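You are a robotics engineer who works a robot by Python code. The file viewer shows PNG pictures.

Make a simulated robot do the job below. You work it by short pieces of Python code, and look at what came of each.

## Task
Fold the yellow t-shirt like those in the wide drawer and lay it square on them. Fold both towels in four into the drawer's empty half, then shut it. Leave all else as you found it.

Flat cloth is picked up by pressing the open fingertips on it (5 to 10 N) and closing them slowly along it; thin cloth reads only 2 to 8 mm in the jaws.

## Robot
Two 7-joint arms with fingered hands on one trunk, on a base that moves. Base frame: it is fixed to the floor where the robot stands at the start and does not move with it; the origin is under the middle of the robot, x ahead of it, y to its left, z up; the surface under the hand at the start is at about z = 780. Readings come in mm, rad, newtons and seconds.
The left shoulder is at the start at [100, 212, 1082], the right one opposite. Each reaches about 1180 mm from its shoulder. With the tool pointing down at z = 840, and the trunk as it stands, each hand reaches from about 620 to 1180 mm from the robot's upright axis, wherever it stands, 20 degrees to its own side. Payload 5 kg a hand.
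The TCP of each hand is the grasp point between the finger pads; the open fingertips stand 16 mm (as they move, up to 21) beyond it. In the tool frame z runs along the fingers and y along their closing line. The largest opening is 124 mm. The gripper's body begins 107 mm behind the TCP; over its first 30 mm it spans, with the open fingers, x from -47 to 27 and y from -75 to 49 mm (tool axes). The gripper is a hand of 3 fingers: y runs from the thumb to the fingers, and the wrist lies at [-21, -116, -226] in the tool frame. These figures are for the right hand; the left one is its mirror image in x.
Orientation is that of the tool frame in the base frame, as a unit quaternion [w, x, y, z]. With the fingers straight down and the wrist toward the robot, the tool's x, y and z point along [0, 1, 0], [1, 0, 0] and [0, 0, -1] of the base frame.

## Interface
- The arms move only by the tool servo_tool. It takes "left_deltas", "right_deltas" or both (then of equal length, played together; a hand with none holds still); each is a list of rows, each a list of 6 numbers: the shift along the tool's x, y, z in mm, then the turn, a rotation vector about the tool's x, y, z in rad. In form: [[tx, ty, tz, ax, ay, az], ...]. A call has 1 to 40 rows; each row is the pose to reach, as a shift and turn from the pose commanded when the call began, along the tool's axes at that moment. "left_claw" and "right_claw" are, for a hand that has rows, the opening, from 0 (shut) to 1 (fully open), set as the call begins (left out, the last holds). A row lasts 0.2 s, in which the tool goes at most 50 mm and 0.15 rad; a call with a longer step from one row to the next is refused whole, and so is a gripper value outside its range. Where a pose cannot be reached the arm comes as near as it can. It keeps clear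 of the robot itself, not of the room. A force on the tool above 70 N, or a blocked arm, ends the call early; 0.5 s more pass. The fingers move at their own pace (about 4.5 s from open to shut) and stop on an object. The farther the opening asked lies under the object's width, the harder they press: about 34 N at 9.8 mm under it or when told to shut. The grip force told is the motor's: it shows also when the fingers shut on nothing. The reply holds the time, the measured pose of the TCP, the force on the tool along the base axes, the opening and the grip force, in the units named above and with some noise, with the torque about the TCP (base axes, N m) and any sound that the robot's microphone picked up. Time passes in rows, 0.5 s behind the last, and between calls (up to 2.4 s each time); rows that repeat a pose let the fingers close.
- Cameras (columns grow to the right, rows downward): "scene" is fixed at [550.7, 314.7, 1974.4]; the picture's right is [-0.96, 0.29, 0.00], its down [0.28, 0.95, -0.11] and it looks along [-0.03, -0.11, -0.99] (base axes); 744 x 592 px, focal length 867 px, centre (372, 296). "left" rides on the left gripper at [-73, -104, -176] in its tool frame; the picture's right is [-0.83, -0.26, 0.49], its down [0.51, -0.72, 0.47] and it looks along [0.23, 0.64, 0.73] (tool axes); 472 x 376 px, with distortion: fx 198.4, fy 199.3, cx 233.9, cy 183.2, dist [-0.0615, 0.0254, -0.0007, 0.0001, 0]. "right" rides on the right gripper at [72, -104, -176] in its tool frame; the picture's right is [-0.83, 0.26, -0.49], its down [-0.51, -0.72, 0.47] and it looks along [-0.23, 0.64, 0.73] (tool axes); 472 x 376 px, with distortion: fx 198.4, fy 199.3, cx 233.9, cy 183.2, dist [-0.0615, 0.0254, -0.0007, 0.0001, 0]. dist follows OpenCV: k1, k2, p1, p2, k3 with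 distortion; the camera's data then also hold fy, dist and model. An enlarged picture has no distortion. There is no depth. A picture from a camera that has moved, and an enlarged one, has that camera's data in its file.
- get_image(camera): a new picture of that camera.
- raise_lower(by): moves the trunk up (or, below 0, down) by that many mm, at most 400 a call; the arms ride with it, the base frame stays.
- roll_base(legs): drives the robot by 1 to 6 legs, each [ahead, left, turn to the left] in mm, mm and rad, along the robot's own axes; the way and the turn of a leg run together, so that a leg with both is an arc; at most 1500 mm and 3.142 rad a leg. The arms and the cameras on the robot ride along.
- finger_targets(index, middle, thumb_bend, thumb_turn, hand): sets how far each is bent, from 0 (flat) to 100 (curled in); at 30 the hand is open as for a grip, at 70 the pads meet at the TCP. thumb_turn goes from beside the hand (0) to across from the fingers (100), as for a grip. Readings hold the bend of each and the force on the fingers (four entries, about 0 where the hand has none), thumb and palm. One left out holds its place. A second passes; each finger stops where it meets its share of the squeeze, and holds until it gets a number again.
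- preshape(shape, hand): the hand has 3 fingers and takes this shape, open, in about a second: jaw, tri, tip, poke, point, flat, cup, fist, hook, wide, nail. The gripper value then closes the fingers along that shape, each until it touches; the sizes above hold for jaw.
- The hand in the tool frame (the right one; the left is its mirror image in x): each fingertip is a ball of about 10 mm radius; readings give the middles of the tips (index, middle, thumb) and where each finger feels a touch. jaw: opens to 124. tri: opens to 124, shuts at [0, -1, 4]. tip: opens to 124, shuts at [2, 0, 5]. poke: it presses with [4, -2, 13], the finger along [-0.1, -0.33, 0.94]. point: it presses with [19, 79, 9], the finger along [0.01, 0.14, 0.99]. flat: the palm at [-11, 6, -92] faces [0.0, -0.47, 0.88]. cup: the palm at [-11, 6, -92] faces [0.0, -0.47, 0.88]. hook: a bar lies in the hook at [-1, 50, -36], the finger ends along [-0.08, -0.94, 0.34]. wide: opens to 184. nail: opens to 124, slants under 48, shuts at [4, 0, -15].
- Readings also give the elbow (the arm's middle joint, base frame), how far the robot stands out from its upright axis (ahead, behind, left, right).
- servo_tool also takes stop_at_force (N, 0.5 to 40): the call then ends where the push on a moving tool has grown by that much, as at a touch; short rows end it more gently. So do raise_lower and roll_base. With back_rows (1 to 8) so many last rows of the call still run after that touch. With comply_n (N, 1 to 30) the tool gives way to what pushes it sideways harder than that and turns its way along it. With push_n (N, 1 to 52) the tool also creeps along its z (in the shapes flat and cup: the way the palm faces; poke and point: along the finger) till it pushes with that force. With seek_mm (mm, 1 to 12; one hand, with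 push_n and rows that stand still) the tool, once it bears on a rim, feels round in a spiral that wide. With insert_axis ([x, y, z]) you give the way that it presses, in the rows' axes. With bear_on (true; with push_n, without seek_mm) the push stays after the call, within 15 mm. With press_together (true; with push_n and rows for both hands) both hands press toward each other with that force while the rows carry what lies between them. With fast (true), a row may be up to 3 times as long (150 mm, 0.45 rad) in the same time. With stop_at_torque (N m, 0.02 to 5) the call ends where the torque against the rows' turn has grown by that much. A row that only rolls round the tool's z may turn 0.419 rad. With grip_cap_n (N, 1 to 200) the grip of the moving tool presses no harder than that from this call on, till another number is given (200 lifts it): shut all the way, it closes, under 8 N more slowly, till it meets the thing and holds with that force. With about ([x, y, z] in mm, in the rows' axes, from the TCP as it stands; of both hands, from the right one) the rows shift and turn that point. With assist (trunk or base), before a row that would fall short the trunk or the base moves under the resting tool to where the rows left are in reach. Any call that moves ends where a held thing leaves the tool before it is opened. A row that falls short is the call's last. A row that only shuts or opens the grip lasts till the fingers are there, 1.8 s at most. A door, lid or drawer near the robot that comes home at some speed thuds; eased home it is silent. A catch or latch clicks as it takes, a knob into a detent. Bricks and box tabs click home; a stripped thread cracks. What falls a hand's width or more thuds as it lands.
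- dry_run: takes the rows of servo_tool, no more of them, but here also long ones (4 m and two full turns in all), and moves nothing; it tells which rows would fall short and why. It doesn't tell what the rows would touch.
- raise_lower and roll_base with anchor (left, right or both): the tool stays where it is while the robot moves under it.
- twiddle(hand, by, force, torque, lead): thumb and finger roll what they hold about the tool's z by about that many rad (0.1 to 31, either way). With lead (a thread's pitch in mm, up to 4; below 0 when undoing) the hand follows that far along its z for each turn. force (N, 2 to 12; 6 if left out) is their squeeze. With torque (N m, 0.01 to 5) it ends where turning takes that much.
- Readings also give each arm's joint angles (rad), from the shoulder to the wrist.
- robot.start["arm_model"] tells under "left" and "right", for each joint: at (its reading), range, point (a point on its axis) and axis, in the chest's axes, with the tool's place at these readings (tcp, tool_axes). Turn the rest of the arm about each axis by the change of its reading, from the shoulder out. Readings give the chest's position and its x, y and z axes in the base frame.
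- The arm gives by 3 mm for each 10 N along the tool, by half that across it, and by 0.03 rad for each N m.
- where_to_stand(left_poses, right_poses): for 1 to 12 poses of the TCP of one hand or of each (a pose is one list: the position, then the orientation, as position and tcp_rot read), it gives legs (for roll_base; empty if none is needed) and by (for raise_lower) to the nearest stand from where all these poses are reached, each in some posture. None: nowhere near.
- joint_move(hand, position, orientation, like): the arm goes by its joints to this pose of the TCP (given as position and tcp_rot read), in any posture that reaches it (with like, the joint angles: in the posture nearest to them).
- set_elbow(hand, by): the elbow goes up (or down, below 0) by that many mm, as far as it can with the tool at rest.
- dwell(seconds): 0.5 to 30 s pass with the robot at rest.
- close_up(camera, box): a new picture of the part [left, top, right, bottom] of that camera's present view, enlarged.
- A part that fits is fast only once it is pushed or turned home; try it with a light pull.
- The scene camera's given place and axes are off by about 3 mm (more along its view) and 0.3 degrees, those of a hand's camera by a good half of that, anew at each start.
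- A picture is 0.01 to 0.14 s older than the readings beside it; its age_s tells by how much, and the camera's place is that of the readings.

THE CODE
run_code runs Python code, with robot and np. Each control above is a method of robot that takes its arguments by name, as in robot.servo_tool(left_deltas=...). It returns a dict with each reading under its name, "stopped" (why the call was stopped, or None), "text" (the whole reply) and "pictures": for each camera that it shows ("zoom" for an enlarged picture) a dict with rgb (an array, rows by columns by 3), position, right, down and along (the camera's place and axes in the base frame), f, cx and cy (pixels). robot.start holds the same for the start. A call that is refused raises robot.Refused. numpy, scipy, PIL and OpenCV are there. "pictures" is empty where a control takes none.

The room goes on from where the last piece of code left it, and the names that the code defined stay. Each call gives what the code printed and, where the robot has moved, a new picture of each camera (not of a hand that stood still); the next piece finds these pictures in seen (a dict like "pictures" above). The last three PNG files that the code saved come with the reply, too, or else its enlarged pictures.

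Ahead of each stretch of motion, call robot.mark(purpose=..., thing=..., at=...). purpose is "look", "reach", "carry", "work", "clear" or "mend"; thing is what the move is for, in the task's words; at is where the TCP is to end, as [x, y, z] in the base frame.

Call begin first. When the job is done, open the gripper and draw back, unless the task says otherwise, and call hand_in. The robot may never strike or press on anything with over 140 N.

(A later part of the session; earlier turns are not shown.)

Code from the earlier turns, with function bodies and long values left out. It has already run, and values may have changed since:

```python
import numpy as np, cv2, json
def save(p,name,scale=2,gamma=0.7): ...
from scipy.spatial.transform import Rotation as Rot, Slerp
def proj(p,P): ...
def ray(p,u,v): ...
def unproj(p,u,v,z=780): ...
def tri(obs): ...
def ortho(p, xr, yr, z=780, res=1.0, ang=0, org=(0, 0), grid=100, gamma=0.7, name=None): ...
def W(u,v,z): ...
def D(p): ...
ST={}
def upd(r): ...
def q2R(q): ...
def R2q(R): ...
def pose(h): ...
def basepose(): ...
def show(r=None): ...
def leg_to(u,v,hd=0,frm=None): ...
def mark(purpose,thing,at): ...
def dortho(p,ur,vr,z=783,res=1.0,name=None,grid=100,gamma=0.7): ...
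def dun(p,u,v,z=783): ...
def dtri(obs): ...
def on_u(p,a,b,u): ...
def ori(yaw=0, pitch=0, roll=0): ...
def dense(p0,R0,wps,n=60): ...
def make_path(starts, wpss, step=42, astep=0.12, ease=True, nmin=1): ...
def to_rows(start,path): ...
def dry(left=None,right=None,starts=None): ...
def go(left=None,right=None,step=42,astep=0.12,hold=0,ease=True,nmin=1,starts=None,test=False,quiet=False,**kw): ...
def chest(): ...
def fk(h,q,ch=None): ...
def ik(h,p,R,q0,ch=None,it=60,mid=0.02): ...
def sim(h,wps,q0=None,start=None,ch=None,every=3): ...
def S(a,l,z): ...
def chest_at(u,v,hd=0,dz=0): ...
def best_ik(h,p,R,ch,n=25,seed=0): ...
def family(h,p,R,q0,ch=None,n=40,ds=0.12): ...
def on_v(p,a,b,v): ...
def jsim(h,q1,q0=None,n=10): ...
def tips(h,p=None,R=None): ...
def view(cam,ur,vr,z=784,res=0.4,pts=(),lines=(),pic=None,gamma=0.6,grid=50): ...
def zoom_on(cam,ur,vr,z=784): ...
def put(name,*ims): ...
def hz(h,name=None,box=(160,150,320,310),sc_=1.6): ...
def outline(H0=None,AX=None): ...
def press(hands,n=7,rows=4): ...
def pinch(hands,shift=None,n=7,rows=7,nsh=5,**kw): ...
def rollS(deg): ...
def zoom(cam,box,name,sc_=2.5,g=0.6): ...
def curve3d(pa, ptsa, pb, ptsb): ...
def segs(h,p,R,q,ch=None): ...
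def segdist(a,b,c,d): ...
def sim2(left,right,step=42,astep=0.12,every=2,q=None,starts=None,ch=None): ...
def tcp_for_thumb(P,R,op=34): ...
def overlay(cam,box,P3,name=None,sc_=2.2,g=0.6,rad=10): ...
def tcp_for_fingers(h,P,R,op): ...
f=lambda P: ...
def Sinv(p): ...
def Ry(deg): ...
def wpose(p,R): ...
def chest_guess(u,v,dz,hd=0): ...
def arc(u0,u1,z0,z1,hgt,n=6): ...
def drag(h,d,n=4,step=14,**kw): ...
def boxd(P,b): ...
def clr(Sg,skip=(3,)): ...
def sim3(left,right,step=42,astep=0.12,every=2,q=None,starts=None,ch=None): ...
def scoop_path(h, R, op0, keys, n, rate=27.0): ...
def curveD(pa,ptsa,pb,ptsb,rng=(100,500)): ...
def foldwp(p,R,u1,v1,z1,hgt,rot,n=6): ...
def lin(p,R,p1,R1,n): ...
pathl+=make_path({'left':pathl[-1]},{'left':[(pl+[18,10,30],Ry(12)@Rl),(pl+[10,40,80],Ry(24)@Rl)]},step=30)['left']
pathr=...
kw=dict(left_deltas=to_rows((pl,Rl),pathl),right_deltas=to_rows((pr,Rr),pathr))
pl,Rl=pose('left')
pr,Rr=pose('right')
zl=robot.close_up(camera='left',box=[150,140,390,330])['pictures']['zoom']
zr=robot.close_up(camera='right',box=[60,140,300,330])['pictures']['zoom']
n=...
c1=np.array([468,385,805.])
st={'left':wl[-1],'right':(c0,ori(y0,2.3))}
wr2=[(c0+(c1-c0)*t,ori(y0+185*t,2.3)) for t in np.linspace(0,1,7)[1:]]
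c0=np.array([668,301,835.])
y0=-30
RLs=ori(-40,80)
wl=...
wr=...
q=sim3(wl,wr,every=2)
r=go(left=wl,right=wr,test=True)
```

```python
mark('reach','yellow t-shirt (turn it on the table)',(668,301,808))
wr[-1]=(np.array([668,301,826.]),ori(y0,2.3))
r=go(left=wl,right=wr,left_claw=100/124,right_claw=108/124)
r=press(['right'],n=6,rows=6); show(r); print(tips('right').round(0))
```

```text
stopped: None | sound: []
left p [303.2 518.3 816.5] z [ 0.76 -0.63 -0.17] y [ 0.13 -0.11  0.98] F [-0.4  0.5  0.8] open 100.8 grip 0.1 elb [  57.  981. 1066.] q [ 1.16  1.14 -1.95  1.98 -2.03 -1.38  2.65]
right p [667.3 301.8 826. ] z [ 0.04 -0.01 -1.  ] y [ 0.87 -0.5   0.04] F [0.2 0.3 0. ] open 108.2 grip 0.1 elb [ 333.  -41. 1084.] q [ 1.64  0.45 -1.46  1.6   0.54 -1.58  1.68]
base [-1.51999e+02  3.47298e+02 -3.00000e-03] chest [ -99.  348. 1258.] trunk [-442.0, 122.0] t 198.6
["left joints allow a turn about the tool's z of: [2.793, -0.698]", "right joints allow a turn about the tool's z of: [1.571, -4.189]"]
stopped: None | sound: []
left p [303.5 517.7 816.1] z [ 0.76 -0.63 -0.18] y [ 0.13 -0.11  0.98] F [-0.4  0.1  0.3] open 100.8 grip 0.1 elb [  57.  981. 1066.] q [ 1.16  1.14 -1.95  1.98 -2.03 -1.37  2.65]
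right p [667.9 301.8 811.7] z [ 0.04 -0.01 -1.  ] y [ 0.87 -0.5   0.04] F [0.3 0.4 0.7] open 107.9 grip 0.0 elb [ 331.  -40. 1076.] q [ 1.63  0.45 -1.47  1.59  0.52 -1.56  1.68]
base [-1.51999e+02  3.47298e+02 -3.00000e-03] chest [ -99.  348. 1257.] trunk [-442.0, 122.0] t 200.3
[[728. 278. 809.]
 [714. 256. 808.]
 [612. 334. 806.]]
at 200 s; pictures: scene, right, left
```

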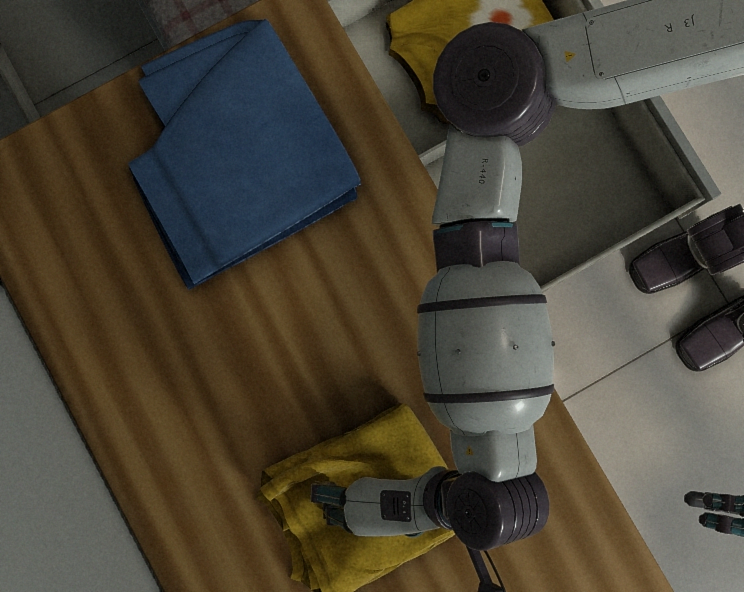

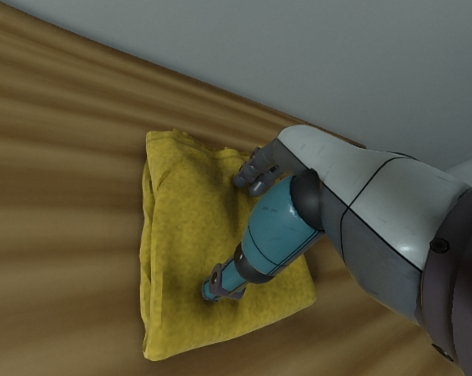

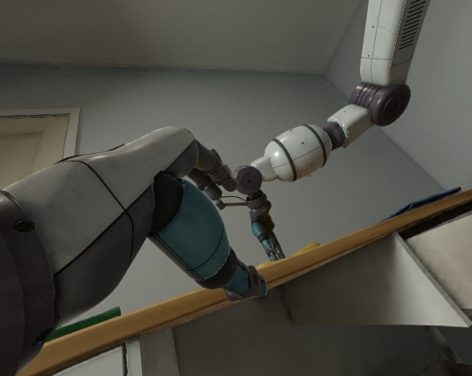

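```python
r=press(['right'],n=6,rows=7); show(r); print(tips('right').round(0)); print([ (k,ST[k]) for k in ST if k.startswith('right') and ('torque' in k or 'touch' in k or 'finger' in k)])
put('a.png',hz('right',box=(110,110,350,370)))
```

```text
stopped: None | sound: []
left p [303.4 517.7 816.2] z [ 0.76 -0.63 -0.18] y [ 0.14 -0.11  0.98] F [-0.5  0.1  0.3] open 100.8 grip 0.1 elb [  57.  981. 1066.] q [ 1.16  1.14 -1.95  1.98 -2.03 -1.38  2.65]
right p [668.5 301.2 802.7] z [ 0.04 -0.01 -1.  ] y [ 0.87 -0.5   0.04] F [1.1 0.3 3.2] open 108.8 grip 0.0 elb [ 330.  -38. 1071.] q [ 1.62  0.45 -1.47  1.57  0.52 -1.55  1.68]
base [-1.51999e+02  3.47298e+02 -3.00000e-03] chest [ -99.  348. 1257.] trunk [-442.0, 122.0] t 202.1
[[729. 278. 800.]
 [715. 255. 799.]
 [613. 334. 797.]]
[('right_torque', [-0.04, 0.16, -0.08]), ('right_finger_force', 0.0), ('right_finger forces', [0.1, 0.0, 0.1, 0.1, 0.0, 0.1]), ('right_fingertips', [[9.9, 64.0, 5.3], [-17.1, 62.8, 5.9], [0.2, -64.9, 3.0]]), ('right_touch', [[14.2, 55.2, -35.7], [-14.3, 68.2, -9.0], None])]
at 202 s; pictures: scene, right, a.png
```

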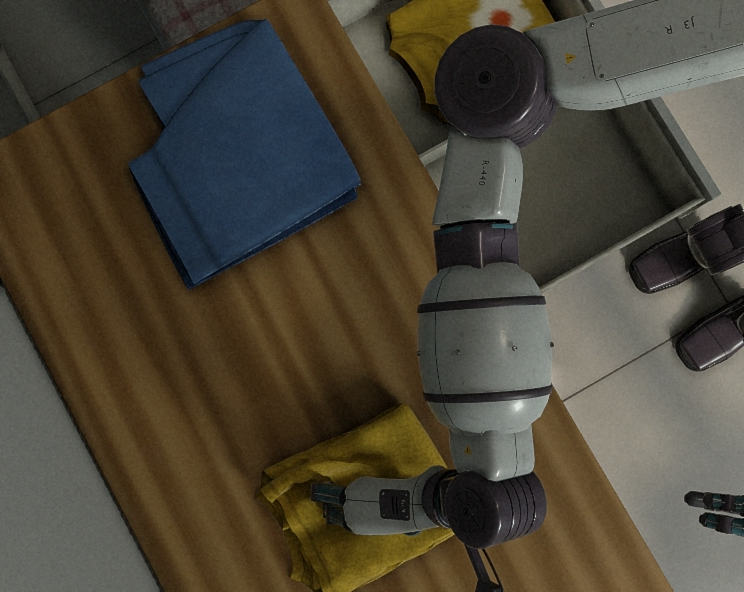

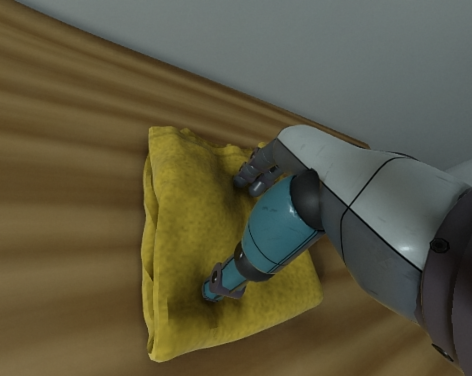

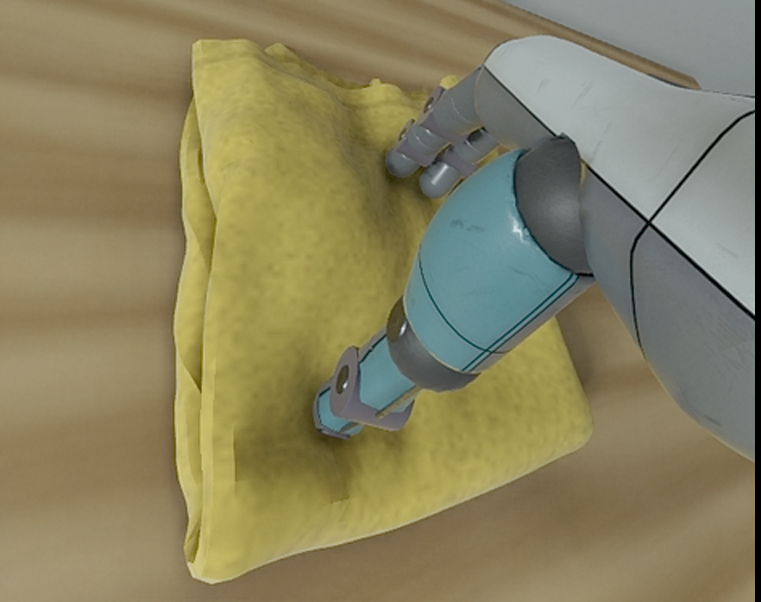

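```python
def turn_rows(h,dp,dyaw,astep=0.13,pre=0,e0=True,e1=True,step=16):
    p,R=pose(h); N=int(np.ceil(max(abs(np.radians(dyaw))/astep,np.linalg.norm(dp)/step)+0.5*(e0+e1)))
    w=np.ones(N); 
    if e0: w[0]=.5
    if e1: w[-1]=.5
    t=np.r_[np.zeros(pre),np.cumsum(w)/w.sum()]
    return to_rows((p,R),[(p+np.array(dp,float)*x,Rot.from_euler('z',dyaw*x,degrees=True).as_matrix()@R) for x in t])
mark('work','yellow t-shirt (turn it on the table)',(565,410,802))
r=upd(robot.servo_tool(right_deltas=turn_rows('right',(-50,55,0),90,pre=3),push_n=6)); show(r); print(tips('right').round(0),ST['right_torque'],ST['right_touch'])
put('a.png',hz('right',box=(110,110,350,370)))
```

```text
stopped: None | sound: []
left p [303.3 517.7 816.3] z [ 0.76 -0.63 -0.17] y [ 0.13 -0.11  0.98] F [-0.4  0.3  0.3] open 100.8 grip 0.0 elb [  57.  981. 1066.] q [ 1.16  1.14 -1.95  1.98 -2.03 -1.37  2.65]
right p [618.8 355.8 800.2] z [ 0.01  0.03 -1.  ] y [0.5  0.86 0.03] F [-0.1  0.2  4.6] open 107.9 grip 0.1 elb [ 316. -103. 1123.] q [ 1.73  0.6  -1.61  1.57  1.37 -0.69 -0.08]
base [-1.51999e+02  3.47298e+02 -3.00000e-03] chest [ -99.  348. 1257.] trunk [-442.0, 122.0] t 206.2
[[644. 415. 797.]
 [665. 404. 798.]
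 [587. 298. 795.]] [-0.26, 0.09, -0.09] [[14.2, 55.2, -35.7], [-14.3, 68.2, -9.0], None]
at 207 s; pictures: scene, right, a.png
```

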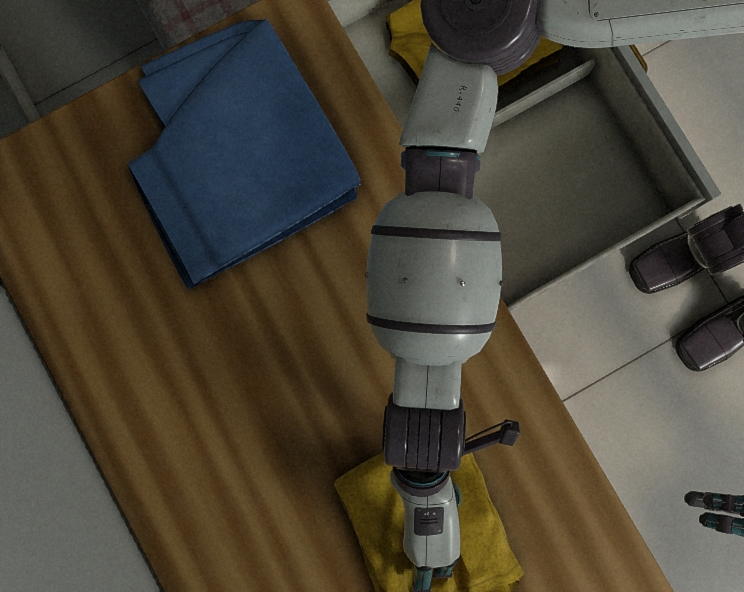

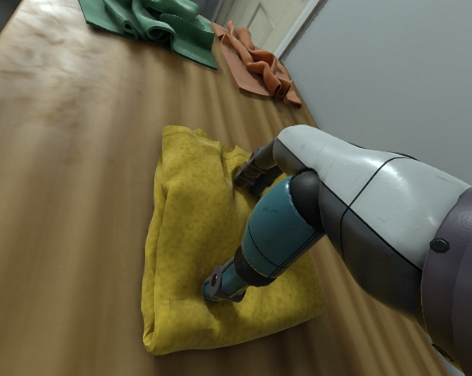

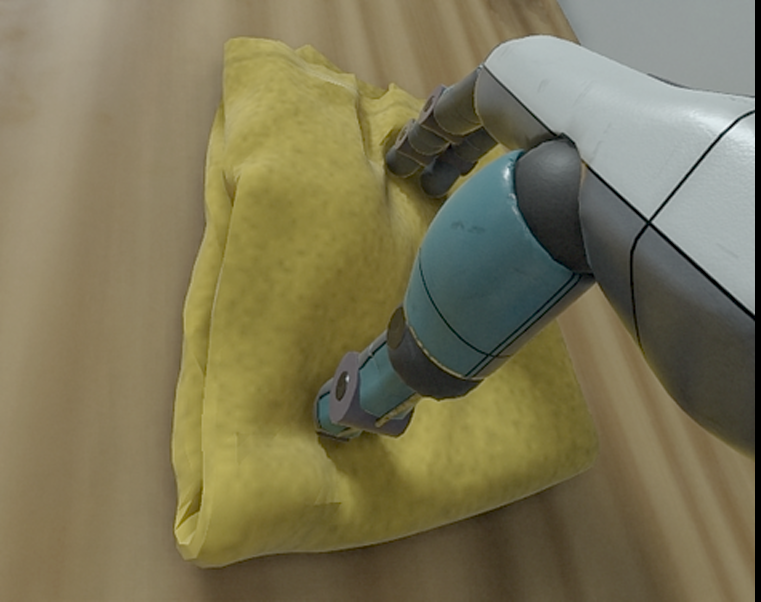

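```python
TW1=robot.close_up(camera='right',box=[60,0,320,130])['pictures']['zoom']
p,R=pose('right'); N=13; w=np.ones(N); w[0]=.5; w[-1]=.5; t=np.cumsum(w)/w.sum()
path=[(p+np.array([-50,55,0])*x,Rot.from_euler('z',92*x,degrees=True).as_matrix()@R@Rot.from_euler('x',1.0*min(1,4*x),degrees=True).as_matrix()) for x in t]
print((path[-1][1])[:,1].round(3),R[:,1].round(3))
```

```text
[-0.882  0.471  0.01 ] [0.502 0.865 0.028]
at 210 s; pictures: 341_zoom.png
```

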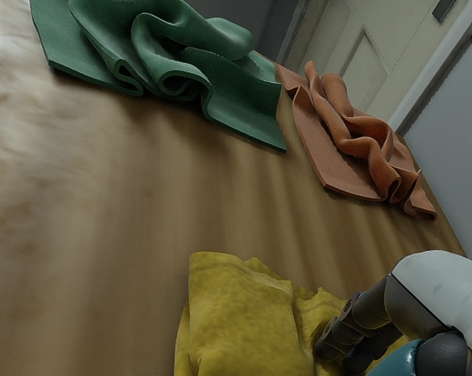

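```python
r=upd(robot.servo_tool(right_deltas=to_rows((p,R),path),push_n=6)); show(r); print(tips('right').round(0),ST['right_torque'])
zr=robot.close_up(camera='right',box=[110,110,350,370])['pictures']['zoom']
put('a.png',view('right',(380,720),(270,550),z=792,res=0.5,pic=zr),view('scene',(380,720),(270,550),z=792,res=0.5))
```

```text
stopped: None | sound: []
left p [303.3 517.6 816.2] z [ 0.76 -0.63 -0.17] y [ 0.13 -0.11  0.98] F [-0.5  0.2  0.1] open 100.8 grip 0.0 elb [  57.  981. 1066.] q [ 1.16  1.14 -1.95  1.98 -2.03 -1.38  2.65]
right p [568.9 411.  799.4] z [-0.01  0.02 -1.  ] y [-0.88  0.47  0.02] F [ 1.2 -0.1  5.8] open 107.1 grip 0.1 elb [ 368.   69. 1093.] q [ 1.69  0.22 -1.46  1.06  1.9  -1.6  -1.84]
base [-1.51999e+02  3.47298e+02 -3.00000e-03] chest [ -99.  348. 1257.] trunk [-442.0, 122.0] t 215.8
[[508. 433. 796.]
 [520. 455. 796.]
 [626. 381. 795.]] [0.0, 0.01, -0.1]
at 217 s; pictures: scene, right, a.png
```

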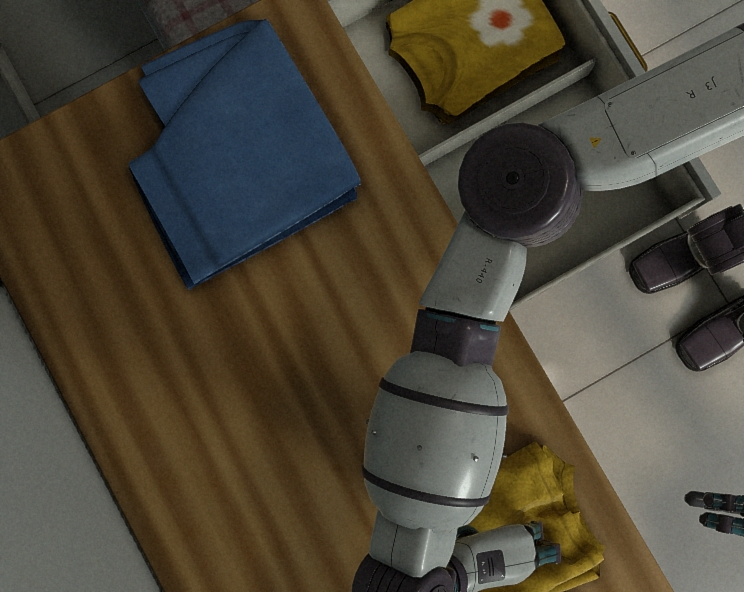

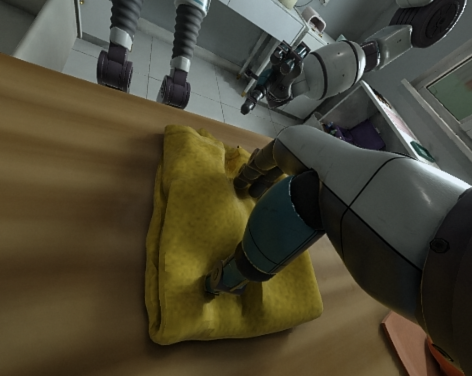

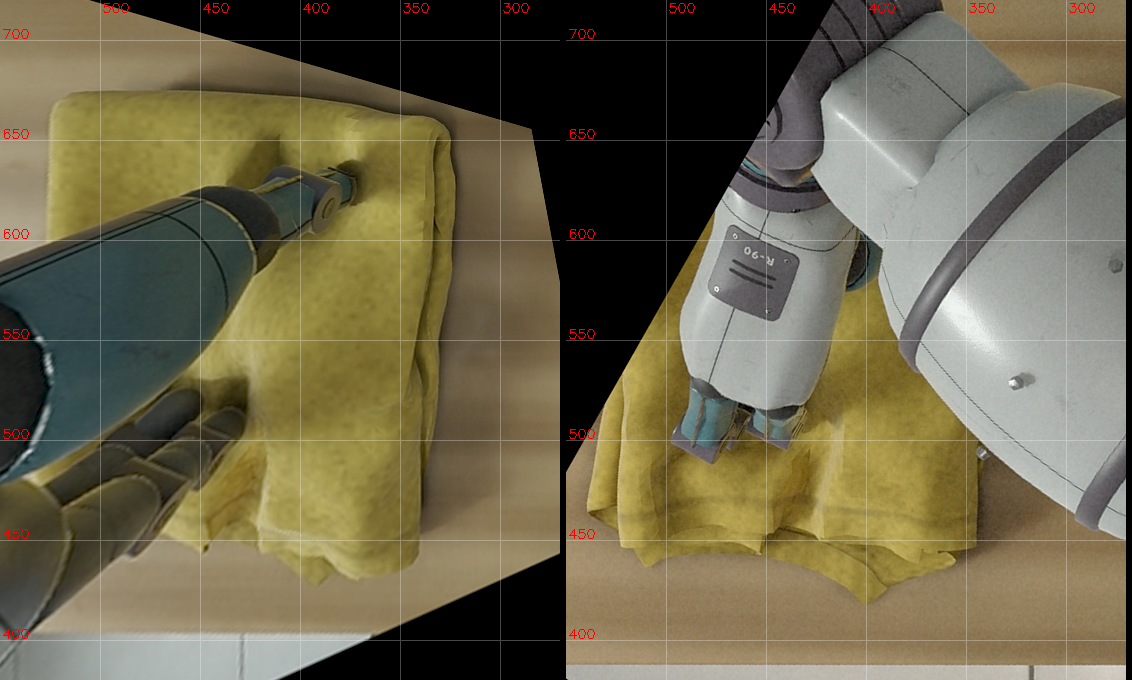

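```python
mark('work','yellow t-shirt (draw to the edge)',(457,396,800))
rows=turn_rows('right',(-112,-15,0),6,step=16)
print(robot.dry_run(right_deltas=rows)['text'])
r=upd(robot.servo_tool(right_deltas=rows,push_n=5)); show(r); print(tips('right').round(0),ST['right_torque'])
zl=zoom('left',(200,160,380,300),'b.png',2.2)
put('a.png',view('scene',(300,640),(270,550),z=792,res=0.5))
```

```text
every row is in reach
right fingertips at the last pose, as now bent (base frame): [[293.0, 490.0, 793.0], [297.0, 514.0, 793.0], [415.0, 479.0, 792.0]]
stopped: None | sound: []
left p [303.5 517.9 816.1] z [ 0.76 -0.63 -0.17] y [ 0.13 -0.11  0.98] F [-0.5  0.1  0.1] open 100.8 grip 0.1 elb [  57.  981. 1066.] q [ 1.17  1.14 -1.95  1.98 -2.03 -1.37  2.65]
right p [457.  396.2 800. ] z [-0.01  0.01 -1.  ] y [-0.93  0.38  0.01] F [2.4 0.6 6.1] open 94.2 grip 0.7 elb [ 342.   -3. 1070.] q [ 1.62  0.37 -1.45  1.47  1.85 -1.57 -1.7 ]
base [-1.51999e+02  3.47298e+02 -3.00000e-03] chest [ -99.  348. 1257.] trunk [-442.0, 122.0] t 220.0
[[401. 411. 797.]
 [411. 432. 796.]
 [511. 374. 796.]] [-0.04, -0.03, 0.02]
at 222 s; pictures: scene, right, b.png, a.png
```

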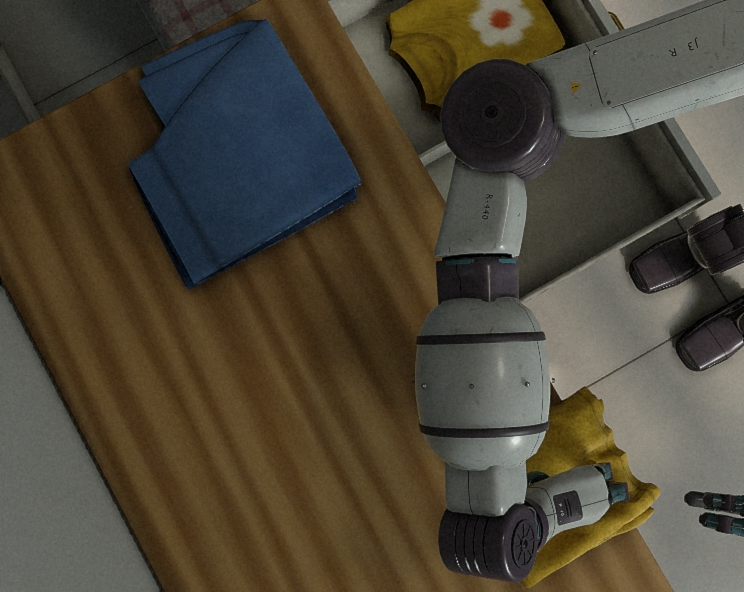

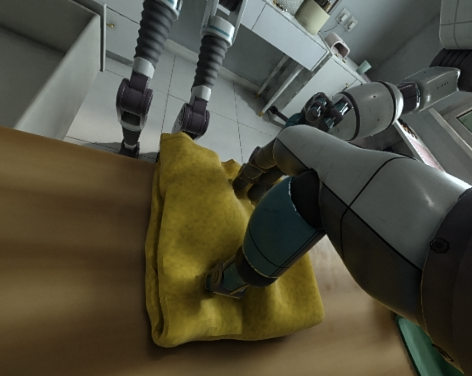

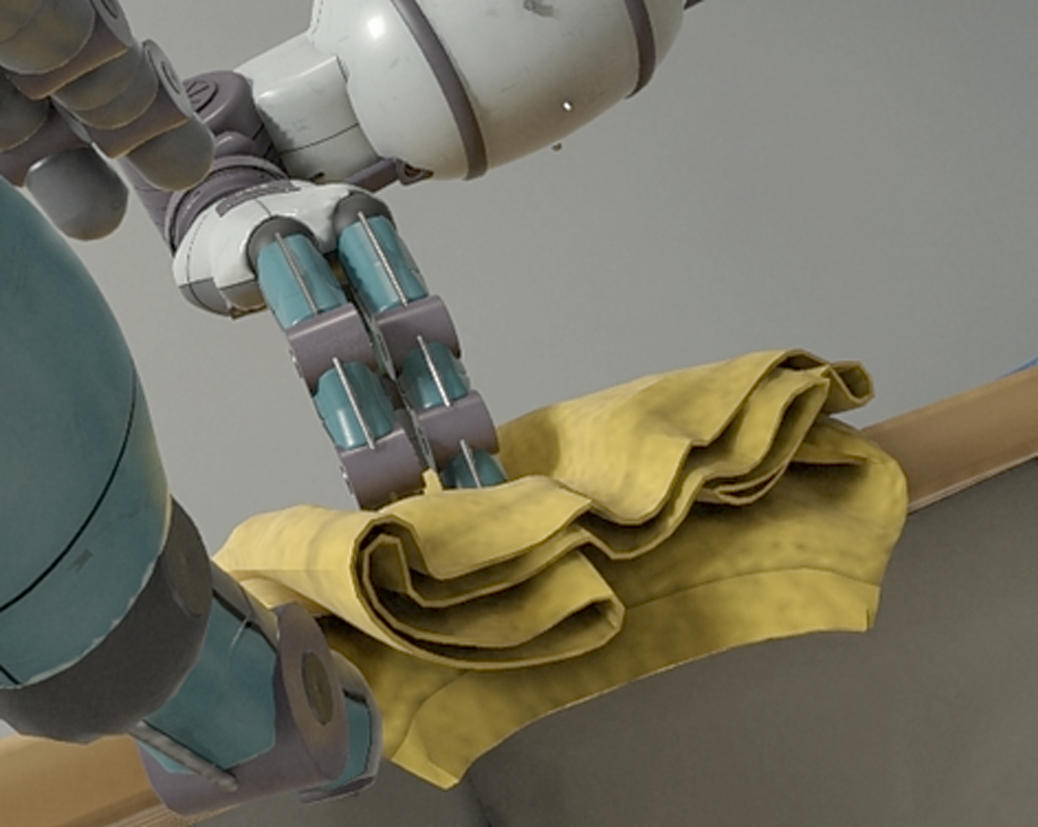

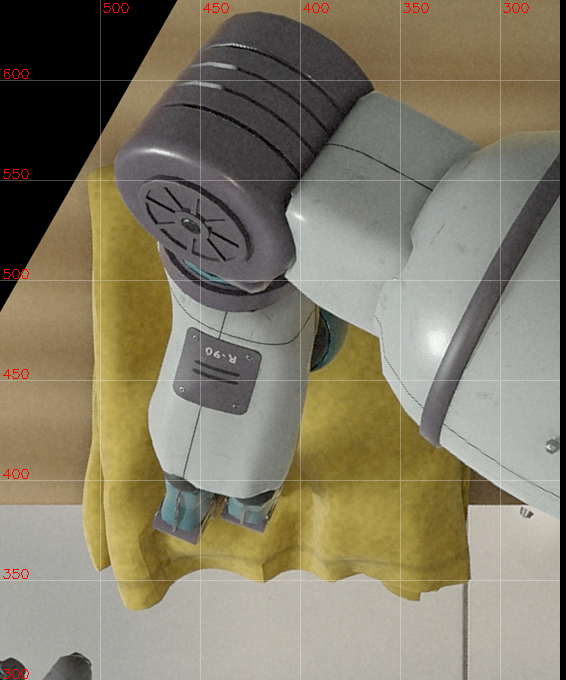

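```python
for u in (365,375,385):
    print(u,[on_u(zl,x/2.2,y/2.2,u) for x,y in[(450,787),(640,682),(868,630),(905,480)]],'edge',on_u(zl,960/2.2,398/2.2,385),on_u(zl,960/2.2,487/2.2,385))
for u in (340,352): print(u,[on_u(zl,x/2.2,y/2.2,u) for x,y in[(360,560),(460,668),(620,610),(585,505),(800,352),(872,390),(740,505)]])
pl,Rl=pose('left'); pr,Rr=pose('right')
RL=ori(-40,80); RR=ori(0,68)
wl=[(pl+[3,-3,-8],RL),(pl+[6,-8,-25],RL),(pl+[12,-14,-45],RL),(tcp_for_thumb((325,485,692),RL,115),RL),(tcp_for_thumb((345,478,690),RL,115),RL),(tcp_for_thumb((398,470,690),RL,115),RL)]
wr=[(pr+[5,-3,50],ori(150,2)),(np.array([500,345,870.]),ori(100,5)),(np.array([490,320,880.]),ori(50,15)),(np.array([440,320,880.]),ori(12,38)),(np.array([370,340,865.]),ori(0,60)),(np.array([330,350,820.]),RR)]
q=sim3(wl,wr,every=2)
r=go(left=wl,right=wr,test=True,astep=0.14)
```

```text
365 [array([365., 474., 736.]), array([365., 419., 739.]), array([365., 353., 729.]), array([365., 313., 757.])] edge [385. 252. 773.] [385. 275. 751.]
375 [array([375., 470., 735.]), array([375., 413., 739.]), array([375., 344., 729.]), array([375., 303., 757.])] edge [385. 252. 773.] [385. 275. 751.]
385 [array([385., 465., 735.]), array([385., 407., 739.]), array([385., 335., 728.]), array([385., 292., 758.])] edge [385. 252. 773.] [385. 275. 751.]
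340 [array([340., 483., 780.]), array([340., 472., 755.]), array([340., 431., 753.]), array([340., 426., 775.]), array([340., 344., 792.]), array([340., 331., 778.]), array([340., 388., 764.])]
352 [array([352., 478., 782.]), array([352., 466., 755.]), array([352., 423., 754.]), array([352., 418., 777.]), array([352., 332., 795.]), array([352., 318., 779.]), array([352., 378., 765.])]
0 gap 117  | l err0 j7:0.34 elb[  54  981 1062] clr107(2 top) | r err0 j6:0.44 elb[ 342  -11 1076] clr83(2 top)
2 gap 133  | l err0 j7:0.33 elb[  50  977 1052] clr101(2 top) | r err0 j6:0.52 elb[ 332  -40 1080] clr117(2 top)
4 gap 153  | l err0 j7:0.32 elb[  45  976 1045] clr99(2 top) | r err0 j6:0.62 elb[ 315  -71 1075] clr124(2 top)
6 gap 173  | l err0 j7:0.31 elb[  41  975 1040] clr98(2 top) | r err0 j6:0.74 elb[ 295 -101 1070] clr127(2 top)
8 gap 186  | l err0 j7:0.31 elb[  37  973 1035] clr96(2 top) | r err0 j4:0.79 elb[ 274 -130 1065] clr130(2 top)
10 gap 192  | l err0 j7:0.30 elb[  35  971 1030] clr93(2 top) | r err0 j4:0.68 elb[ 246 -160 1060] clr134(2 top)
12 gap 198  | l err0 j7:0.29 elb[  33  968 1024] clr91(2 top) | r err0 j4:0.58 elb[ 218 -186 1057] clr137(2 top)
14 gap 200  | l err0 j7:0.29 elb[  32  966 1019] clr88(2 top) | r err0 j4:0.47 elb[ 193 -202 1047] clr139(2 top)
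16 gap 197  | l err0 j7:0.28 elb[  32  963 1014] clr85(2 top) | r err0 j4:0.37 elb[ 169 -205 1022] clr139(2 top)
18 gap 186  | l err0 j7:0.28 elb[  33  958 1007] clr81(2 top) | r err0 j4:0.27 elb[ 130 -197  975] clr136(2 top)
20 gap 168  | l err0 j7:0.29 elb[ 36 953 999] clr76(2 top) | r err0 j4:0.19 elb[  83 -172  919] clr97(1 front)
22 gap 148  | l err0 j7:0.29 elb[ 40 948 993] clr70(2 top) | r err0 j4:0.15 elb[  27 -129  864] clr39(1 front)
24 gap 122  | l err0 j7:0.28 elb[ 43 944 989] clr62(2 top) | r err0 j4:0.16 elb[-49 -89 826] clr29(1 front)
26 gap 87  | l err0 j7:0.27 elb[ 49 940 986] clr48(2 top) | r err0 j4:0.26 elb[-124  -48  808] clr22(1 front)
27 gap 66  | l err0 j7:0.24 elb[ 65 930 981] clr13(2 top) | r err0 j4:0.35 elb[-145  -51  811] clr-3(1 front)
28 gap 67  | l err0 j7:0.22 elb[ 73 925 979] clr-4(2 top) | r err0 j4:0.40 elb[-148  -53  813] clr-13(1 front)
25 rows: every row is in reach
left fingertips at the last pose, as now bent (base frame): [[300.0, 530.0, 815.0], [311.0, 551.0, 815.0], [284.0, 546.0, 697.0]]
right fingertips at the last pose, as now bent (base frame): [[267.0, 428.0, 870.0], [271.0, 405.0, 868.0], [225.0, 410.0, 762.0]]
at 225 s; pictures: scene
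```

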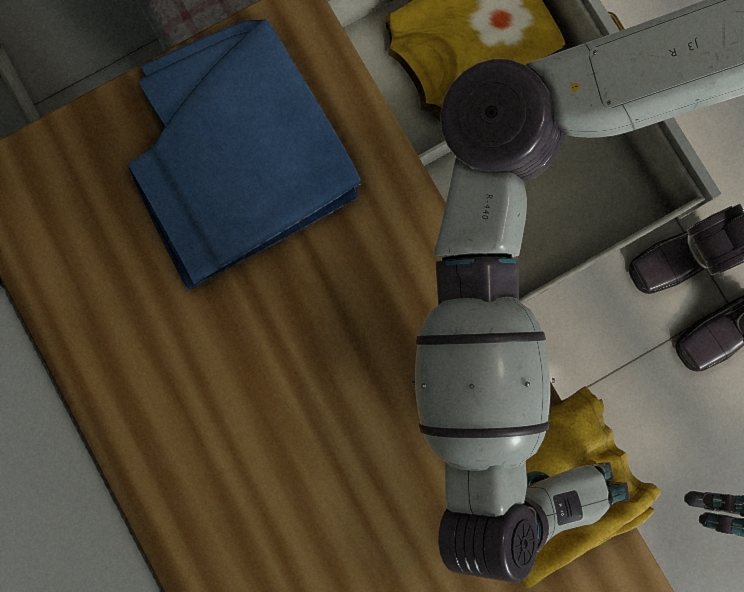

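```python
RR=ori(0,58)
wl=[(pl+[2,-2,-5],RL),(pl+[5,-8,-20],RL),(pl+[10,-16,-35],RL),(tcp_for_thumb((320,490,709),RL,112),RL),(tcp_for_thumb((345,480,707),RL,112),RL),(tcp_for_thumb((398,471,707),RL,112),RL)]
wr=[(pr+[5,-3,50],ori(150,2)),(np.array([500,345,870.]),ori(100,5)),(np.array([495,320,880.]),ori(50,15)),(np.array([455,320,885.]),ori(12,36)),(np.array([385,340,880.]),ori(0,54)),(np.array([338,352,838.]),RR)]
r=go(left=wl,right=wr,test=True,astep=0.14)
if 'every row' in r['text']:
    mark('reach','yellow t-shirt (collar end)',wl[-1][0])
    r=go(left=wl,right=wr,astep=0.14,left_claw=112/124,right_claw=104/124)
    for h in('left','right'): print(h,tips(h).round(1))
    put('a.png',hz('left',box=(170,150,370,310)),hz('right',box=(40,130,280,320)))
```

```text
25 rows: every row is in reach
left fingertips at the last pose, as now bent (base frame): [[300.0, 531.0, 830.0], [311.0, 552.0, 830.0], [284.0, 547.0, 712.0]]
right fingertips at the last pose, as now bent (base frame): [[282.0, 434.0, 882.0], [287.0, 410.0, 881.0], [224.0, 412.0, 784.0]]
stopped: None | sound: []
left p [405.  466.2 773.2] z [ 0.76 -0.63 -0.17] y [ 0.13 -0.11  0.99] F [-0.7  0.4  0. ] open 113.1 grip 0.1 elb [ 122.  926. 1015.] q [ 1.21  0.94 -1.88  1.77 -1.93 -1.32  2.71]
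right p [337.3 351.5 836.2] z [ 0.85  0.01 -0.53] y [ 0.53 -0.    0.85] F [0.3 0.3 0.5] open 104.1 grip 0.0 elb [-37. -95. 830.] q [ 0.53  0.57 -1.23  2.24 -1.36 -1.3   1.45]
base [-1.51999e+02  3.47298e+02 -3.00000e-03] chest [ -99.  348. 1257.] trunk [-442.0, 122.0] t 233.9
["left joints allow a turn about the tool's z of: [2.967, -0.524]", "right joints allow a turn about the tool's z of: [1.745, -5.061]"]
left [[412.2 449.2 837.1]
 [428.2 468.4 836.3]
 [399.2 470.9 706.9]]
right [[373.5 359.7 885.2]
 [374.4 336.8 886.1]
 [308.2 351.3 780.7]]
at 234 s; pictures: scene, right, left, a.png
```

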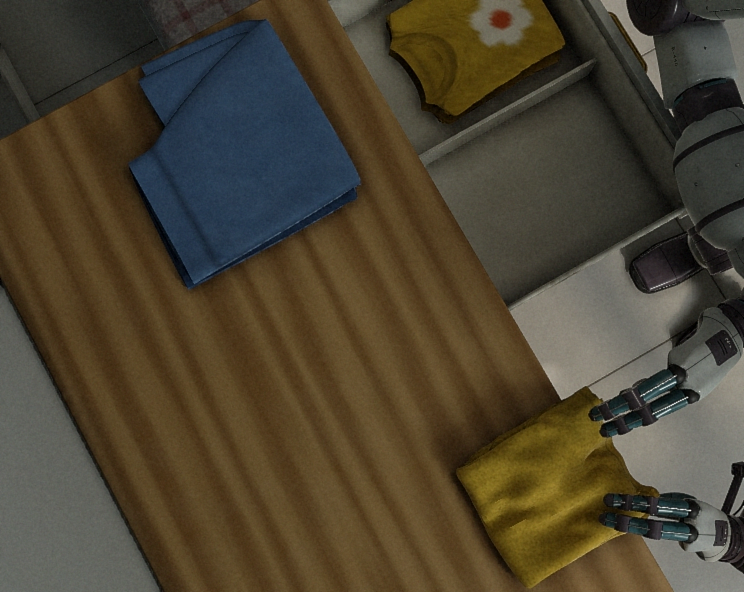

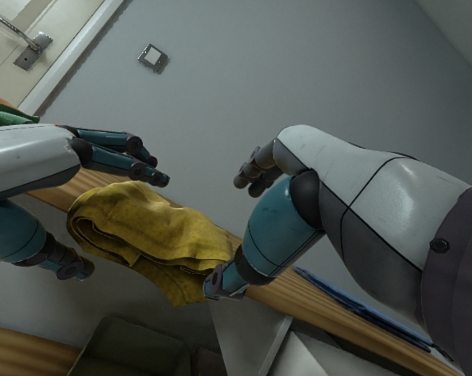

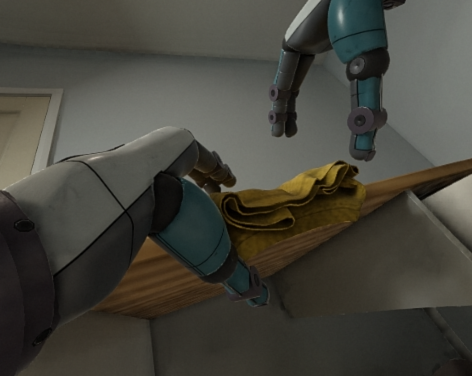

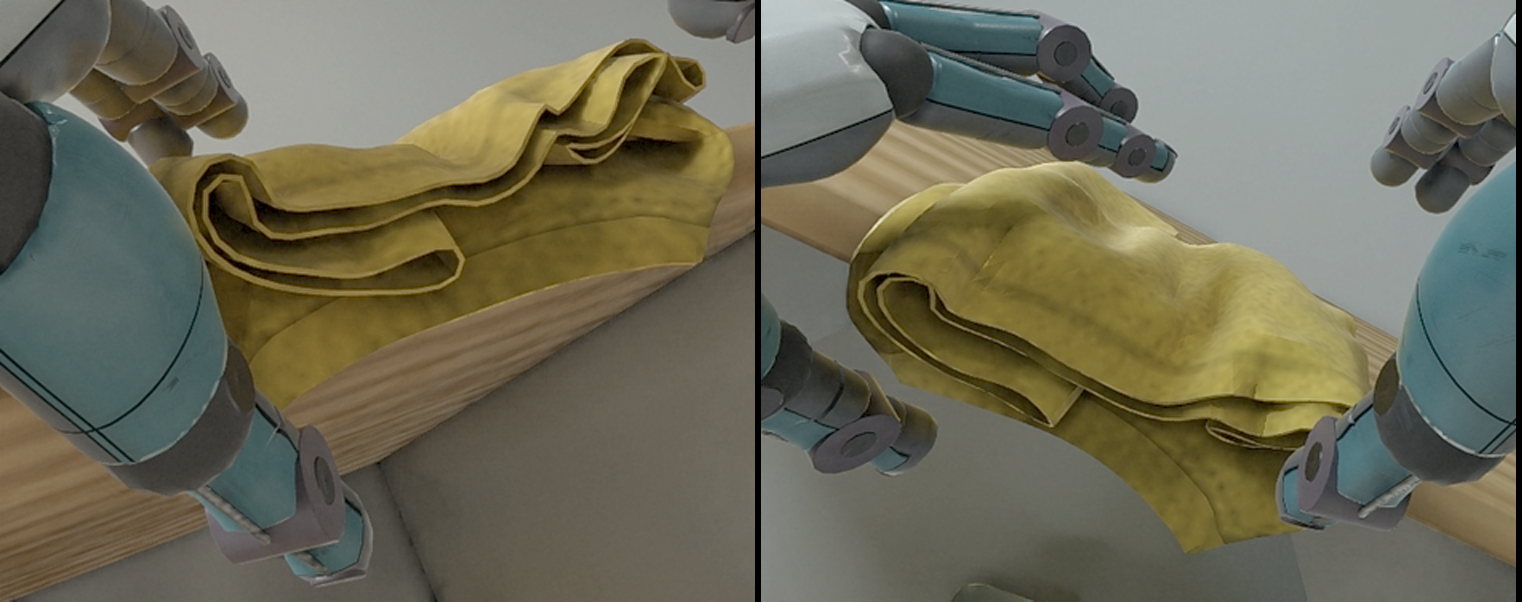

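```python
zl=robot.close_up(camera='left',box=[170,150,370,310])['pictures']['zoom']; zr=robot.close_up(camera='right',box=[40,130,280,320])['pictures']['zoom']
for n,a,b in [('tube top',(228,155),(900-761,276)),('flap in',(462,265),(1052-761,426)),('collar r',(700,262),(1187-761,551)),('collar l',(280,405),(900-761,383)),('rflap in',(568,150),(1210-761,430))]:
    print(n,dtri([(zl,a[0]/1.6,a[1]/1.6),(zr,b[0]/1.6,b[1]/1.6)]))
print(clr(segs('right',*pose('right'),np.array(ST['right_joint angles']))[3]))
put('a.png',view('scene',(300,640),(270,550),z=795,res=0.5))
```

```text
tube top (array([337.7, 481.6, 775.6]), [array([-3.7, -1.4]), array([1.3, 2.7])])
flap in (array([361.9, 424.2, 745. ]), [array([-0.3, -0. ]), array([0. , 0.2])])
collar r (array([356.7, 362.4, 726.8]), [array([-0.4, -0. ]), array([0. , 0.3])])
collar l (array([379.3, 475.4, 731. ]), [array([-0.8, -0.2]), array([0.1, 0.5])])
rflap in (array([357.8, 376.5, 766.4]), [array([0.2, 0.1]), array([-0. , -0.2])])
(np.float64(18.154066034994727), 1, 'front')
at 234 s; pictures: a.png
```

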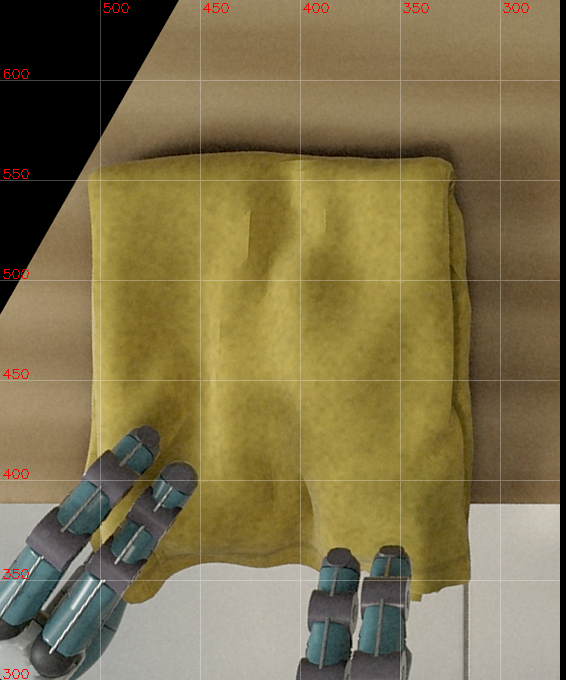

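```python
pl,Rl=pose('left'); t0=tips('left')[2]
path=scoop_path('left',Rl,113,[(0,t0),(3,(402,471,729)),(5,(386,471,735)),(7,(367,471,742)),(10,(360,471,764)),(13,(364,471,782)),(17,(369,471,788))],24)
mark('reach','yellow t-shirt (collar end)',path[-1][0])
r=upd(robot.servo_tool(left_deltas=to_rows((pl,Rl),path),left_claw=0)); print(tips('left').round(1))
r=upd(robot.set_elbow(hand='right',by=150)); show(r)
zl=robot.close_up(camera='left',box=[190,150,390,310])['pictures']['zoom']; zr=robot.close_up(camera='right',box=[50,140,270,315])['pictures']['zoom']
f=lambda z:cv2.resize((255*(z['rgb']/255.)**0.55).astype(np.uint8),None,fx=1.6,fy=1.6,interpolation=cv2.INTER_CUBIC)
put('a.png',f(zl),f(zr))
```

```text
[[367.  459.4 807.2]
 [385.  482.4 804. ]
 [370.4 469.4 785.7]]
stopped: None | sound: []
left p [368.5 471.1 801.3] z [ 0.76 -0.63 -0.17] y [ 0.13 -0.11  0.99] F [-0.4  0.4  0.2] open 0.0 grip 34.1 elb [ 100.  948. 1032.] q [ 1.2   1.01 -1.89  1.89 -1.95 -1.31  2.65]
right p [337.6 351.  835.8] z [ 0.85  0.   -0.53] y [0.53 0.   0.85] F [0.3 0.5 0.1] open 104.1 grip 0.1 elb [248. -68. 964.] q [ 1.36  0.51 -2.1   2.24 -1.03 -2.01  1.72]
base [-1.51999e+02  3.47298e+02 -3.00000e-03] chest [ -99.  348. 1257.] trunk [-442.0, 122.0] t 242.2
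at 242 s; pictures: scene, left, a.png
```

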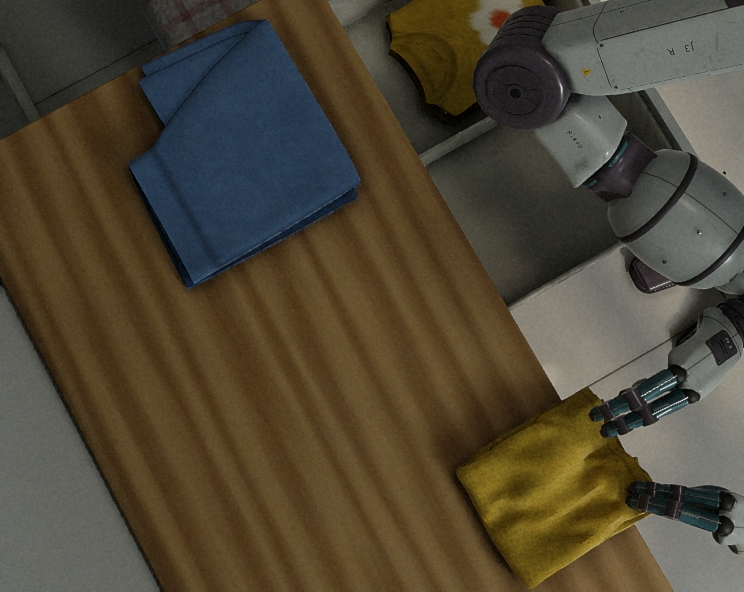

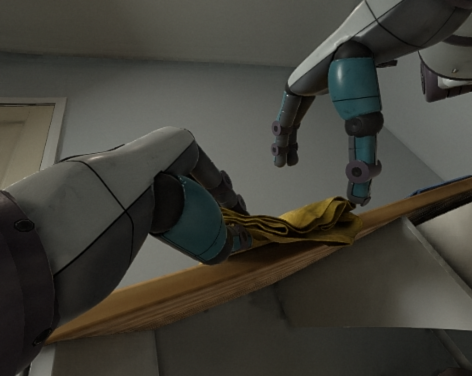

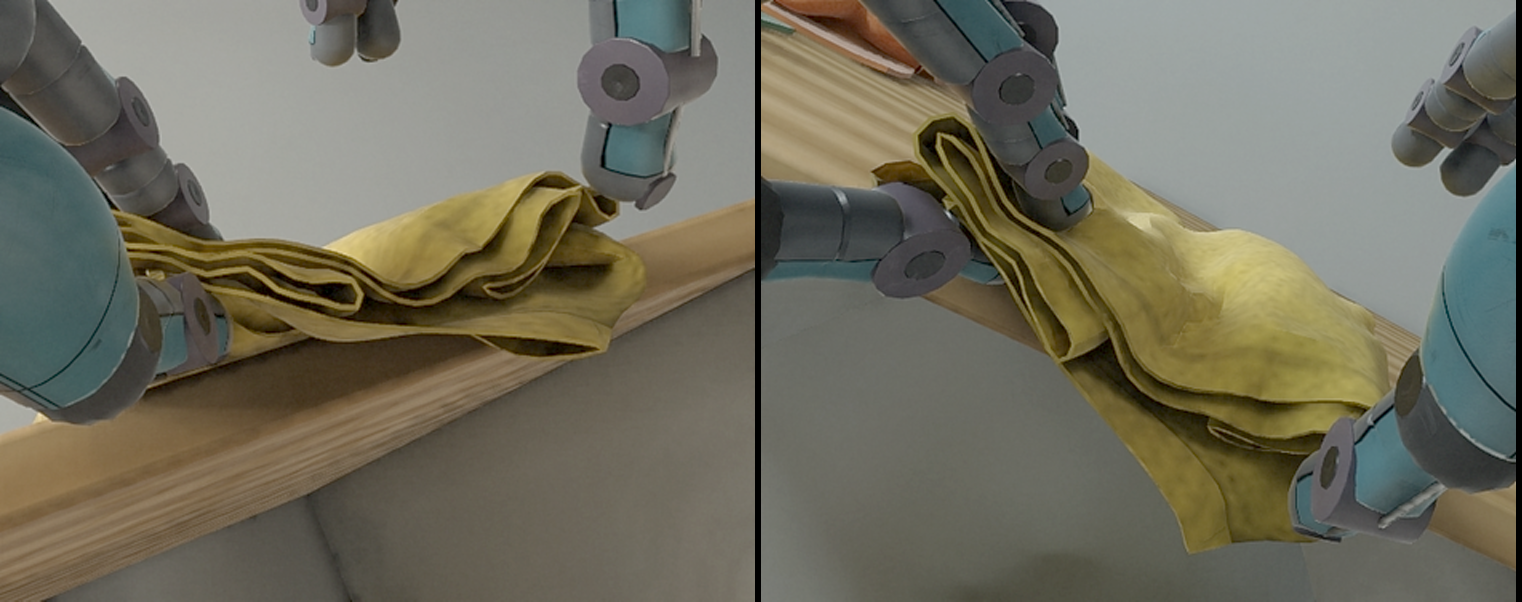

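```python
print(dtri([(zl,607/1.6,350/1.6),(zr,(1190-761)/1.6,552/1.6)]), dtri([(zl,486/1.6,288/1.6),(zr,(1210-761)/1.6,424/1.6)]))
for u in (350,365): print([on_u(zl,x/1.6,y/1.6,u) for x,y in[(530,356),(612,325),(645,280),(550,174),(617,205)]])
pr,Rr=pose('right'); RR=ori(0,63)
wr2=[(tcp_for_thumb((312,353,735),RR,104),RR),(tcp_for_thumb((340,353,712),RR,104),RR),(tcp_for_thumb((385,353,712),RR,104),RR)]
print([w[0].round(0) for w in wr2]); q=sim3(None,wr2,every=1); r=go(right=wr2,test=True)
```

```text
(array([341.2, 368.5, 738.3]), [array([0.4, 0.1]), array([-0. , -0.4])]) (array([357.9, 378.8, 767.4]), [array([-1.1, -0.4]), array([0.1, 1.1])])
[array([350., 385., 745.]), array([350., 353., 744.]), array([350., 330., 753.]), array([350., 336., 794.]), array([350., 319., 777.])]
[array([365., 372., 746.]), array([365., 337., 746.]), array([365., 312., 755.]), array([365., 319., 799.]), array([365., 301., 782.])]
[array([338., 353., 792.]), array([366., 353., 769.]), array([411., 353., 769.])]
0 gap 41  | r err0 j6:0.12 elb[198 -87 928] clr54(1 front)
1 gap 39  | r err0 j6:0.22 elb[151 -93 896] clr15(1 front)
2 gap 37  | r err0 j6:0.34 elb[125 -97 882] clr10(1 lwall)
3 gap 33  | r err0 j6:0.44 elb[111 -97 875] clr8(1 lwall)
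4 gap 29  | r err0 j6:0.49 elb[106 -96 872] clr7(1 lwall)
5 rows: every row is in reach
right fingertips at the last pose, as now bent (base frame): [[351.0, 452.0, 821.0], [356.0, 429.0, 822.0], [296.0, 431.0, 711.0]]
at 242 s; pictures: scene
```

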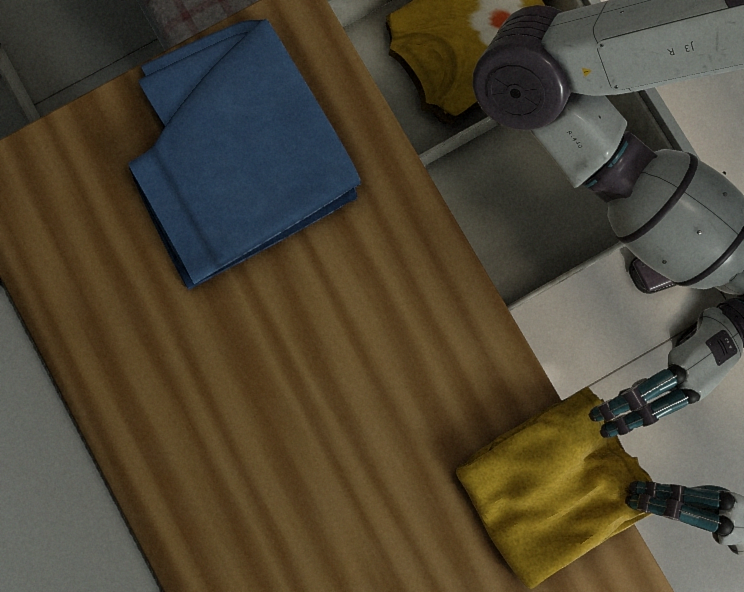

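```python
RR=ori(0,58)
wr2=[(tcp_for_thumb((312,352,740),RR,112),RR),(tcp_for_thumb((335,352,719),RR,112),RR),(tcp_for_thumb((374,352,718),RR,112),RR)]
q=sim3(None,wr2,every=1)
mark('reach','yellow t-shirt (collar end)',(372,352,800))
r=go(right=wr2,step=32,right_claw=112/124)
t0=tips('right')[2]; print(tips('right').round(1)); print(clr(segs('right',*pose('right'),np.array(ST['right_joint angles']))[3]))
zl=zoom('left',(230,160,410,300),'a.png',2.2)
```

```text
0 gap 40  | r err0 j6:0.13 elb[199 -89 929] clr58(1 front)
1 gap 37  | r err0 j6:0.26 elb[159 -98 904] clr36(1 front)
2 gap 35  | r err0 j6:0.38 elb[ 140 -102  894] clr32(1 lwall)
3 gap 33  | r err0 j6:0.46 elb[ 121 -103  884] clr22(2 top)
stopped: None | sound: []
left p [368.3 471.2 801.1] z [ 0.76 -0.63 -0.17] y [ 0.13 -0.11  0.99] F [-0.3  0.3  0.4] open 0.0 grip 33.7 elb [ 101.  947. 1032.] q [ 1.2   1.01 -1.89  1.89 -1.95 -1.31  2.65]
right p [407.2 352.5 776. ] z [ 0.84 -0.   -0.54] y [ 0.54 -0.    0.84] F [0.2 0.4 0.2] open 112.5 grip 0.1 elb [170. -98. 912.] q [ 1.12  0.58 -1.77  2.04 -1.08 -1.66  1.75]
base [-1.51999e+02  3.47298e+02 -3.00000e-03] chest [ -99.  348. 1257.] trunk [-442.0, 122.0] t 243.7
["right joints allow a turn about the tool's z of: [2.793, -4.887]"]
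[[447.2 360.  829.2]
 [447.2 337.5 828.7]
 [374.7 352.8 717. ]]
(np.float64(21.409684121624323), 2, 'top')
at 244 s; pictures: scene, right, a.png
```

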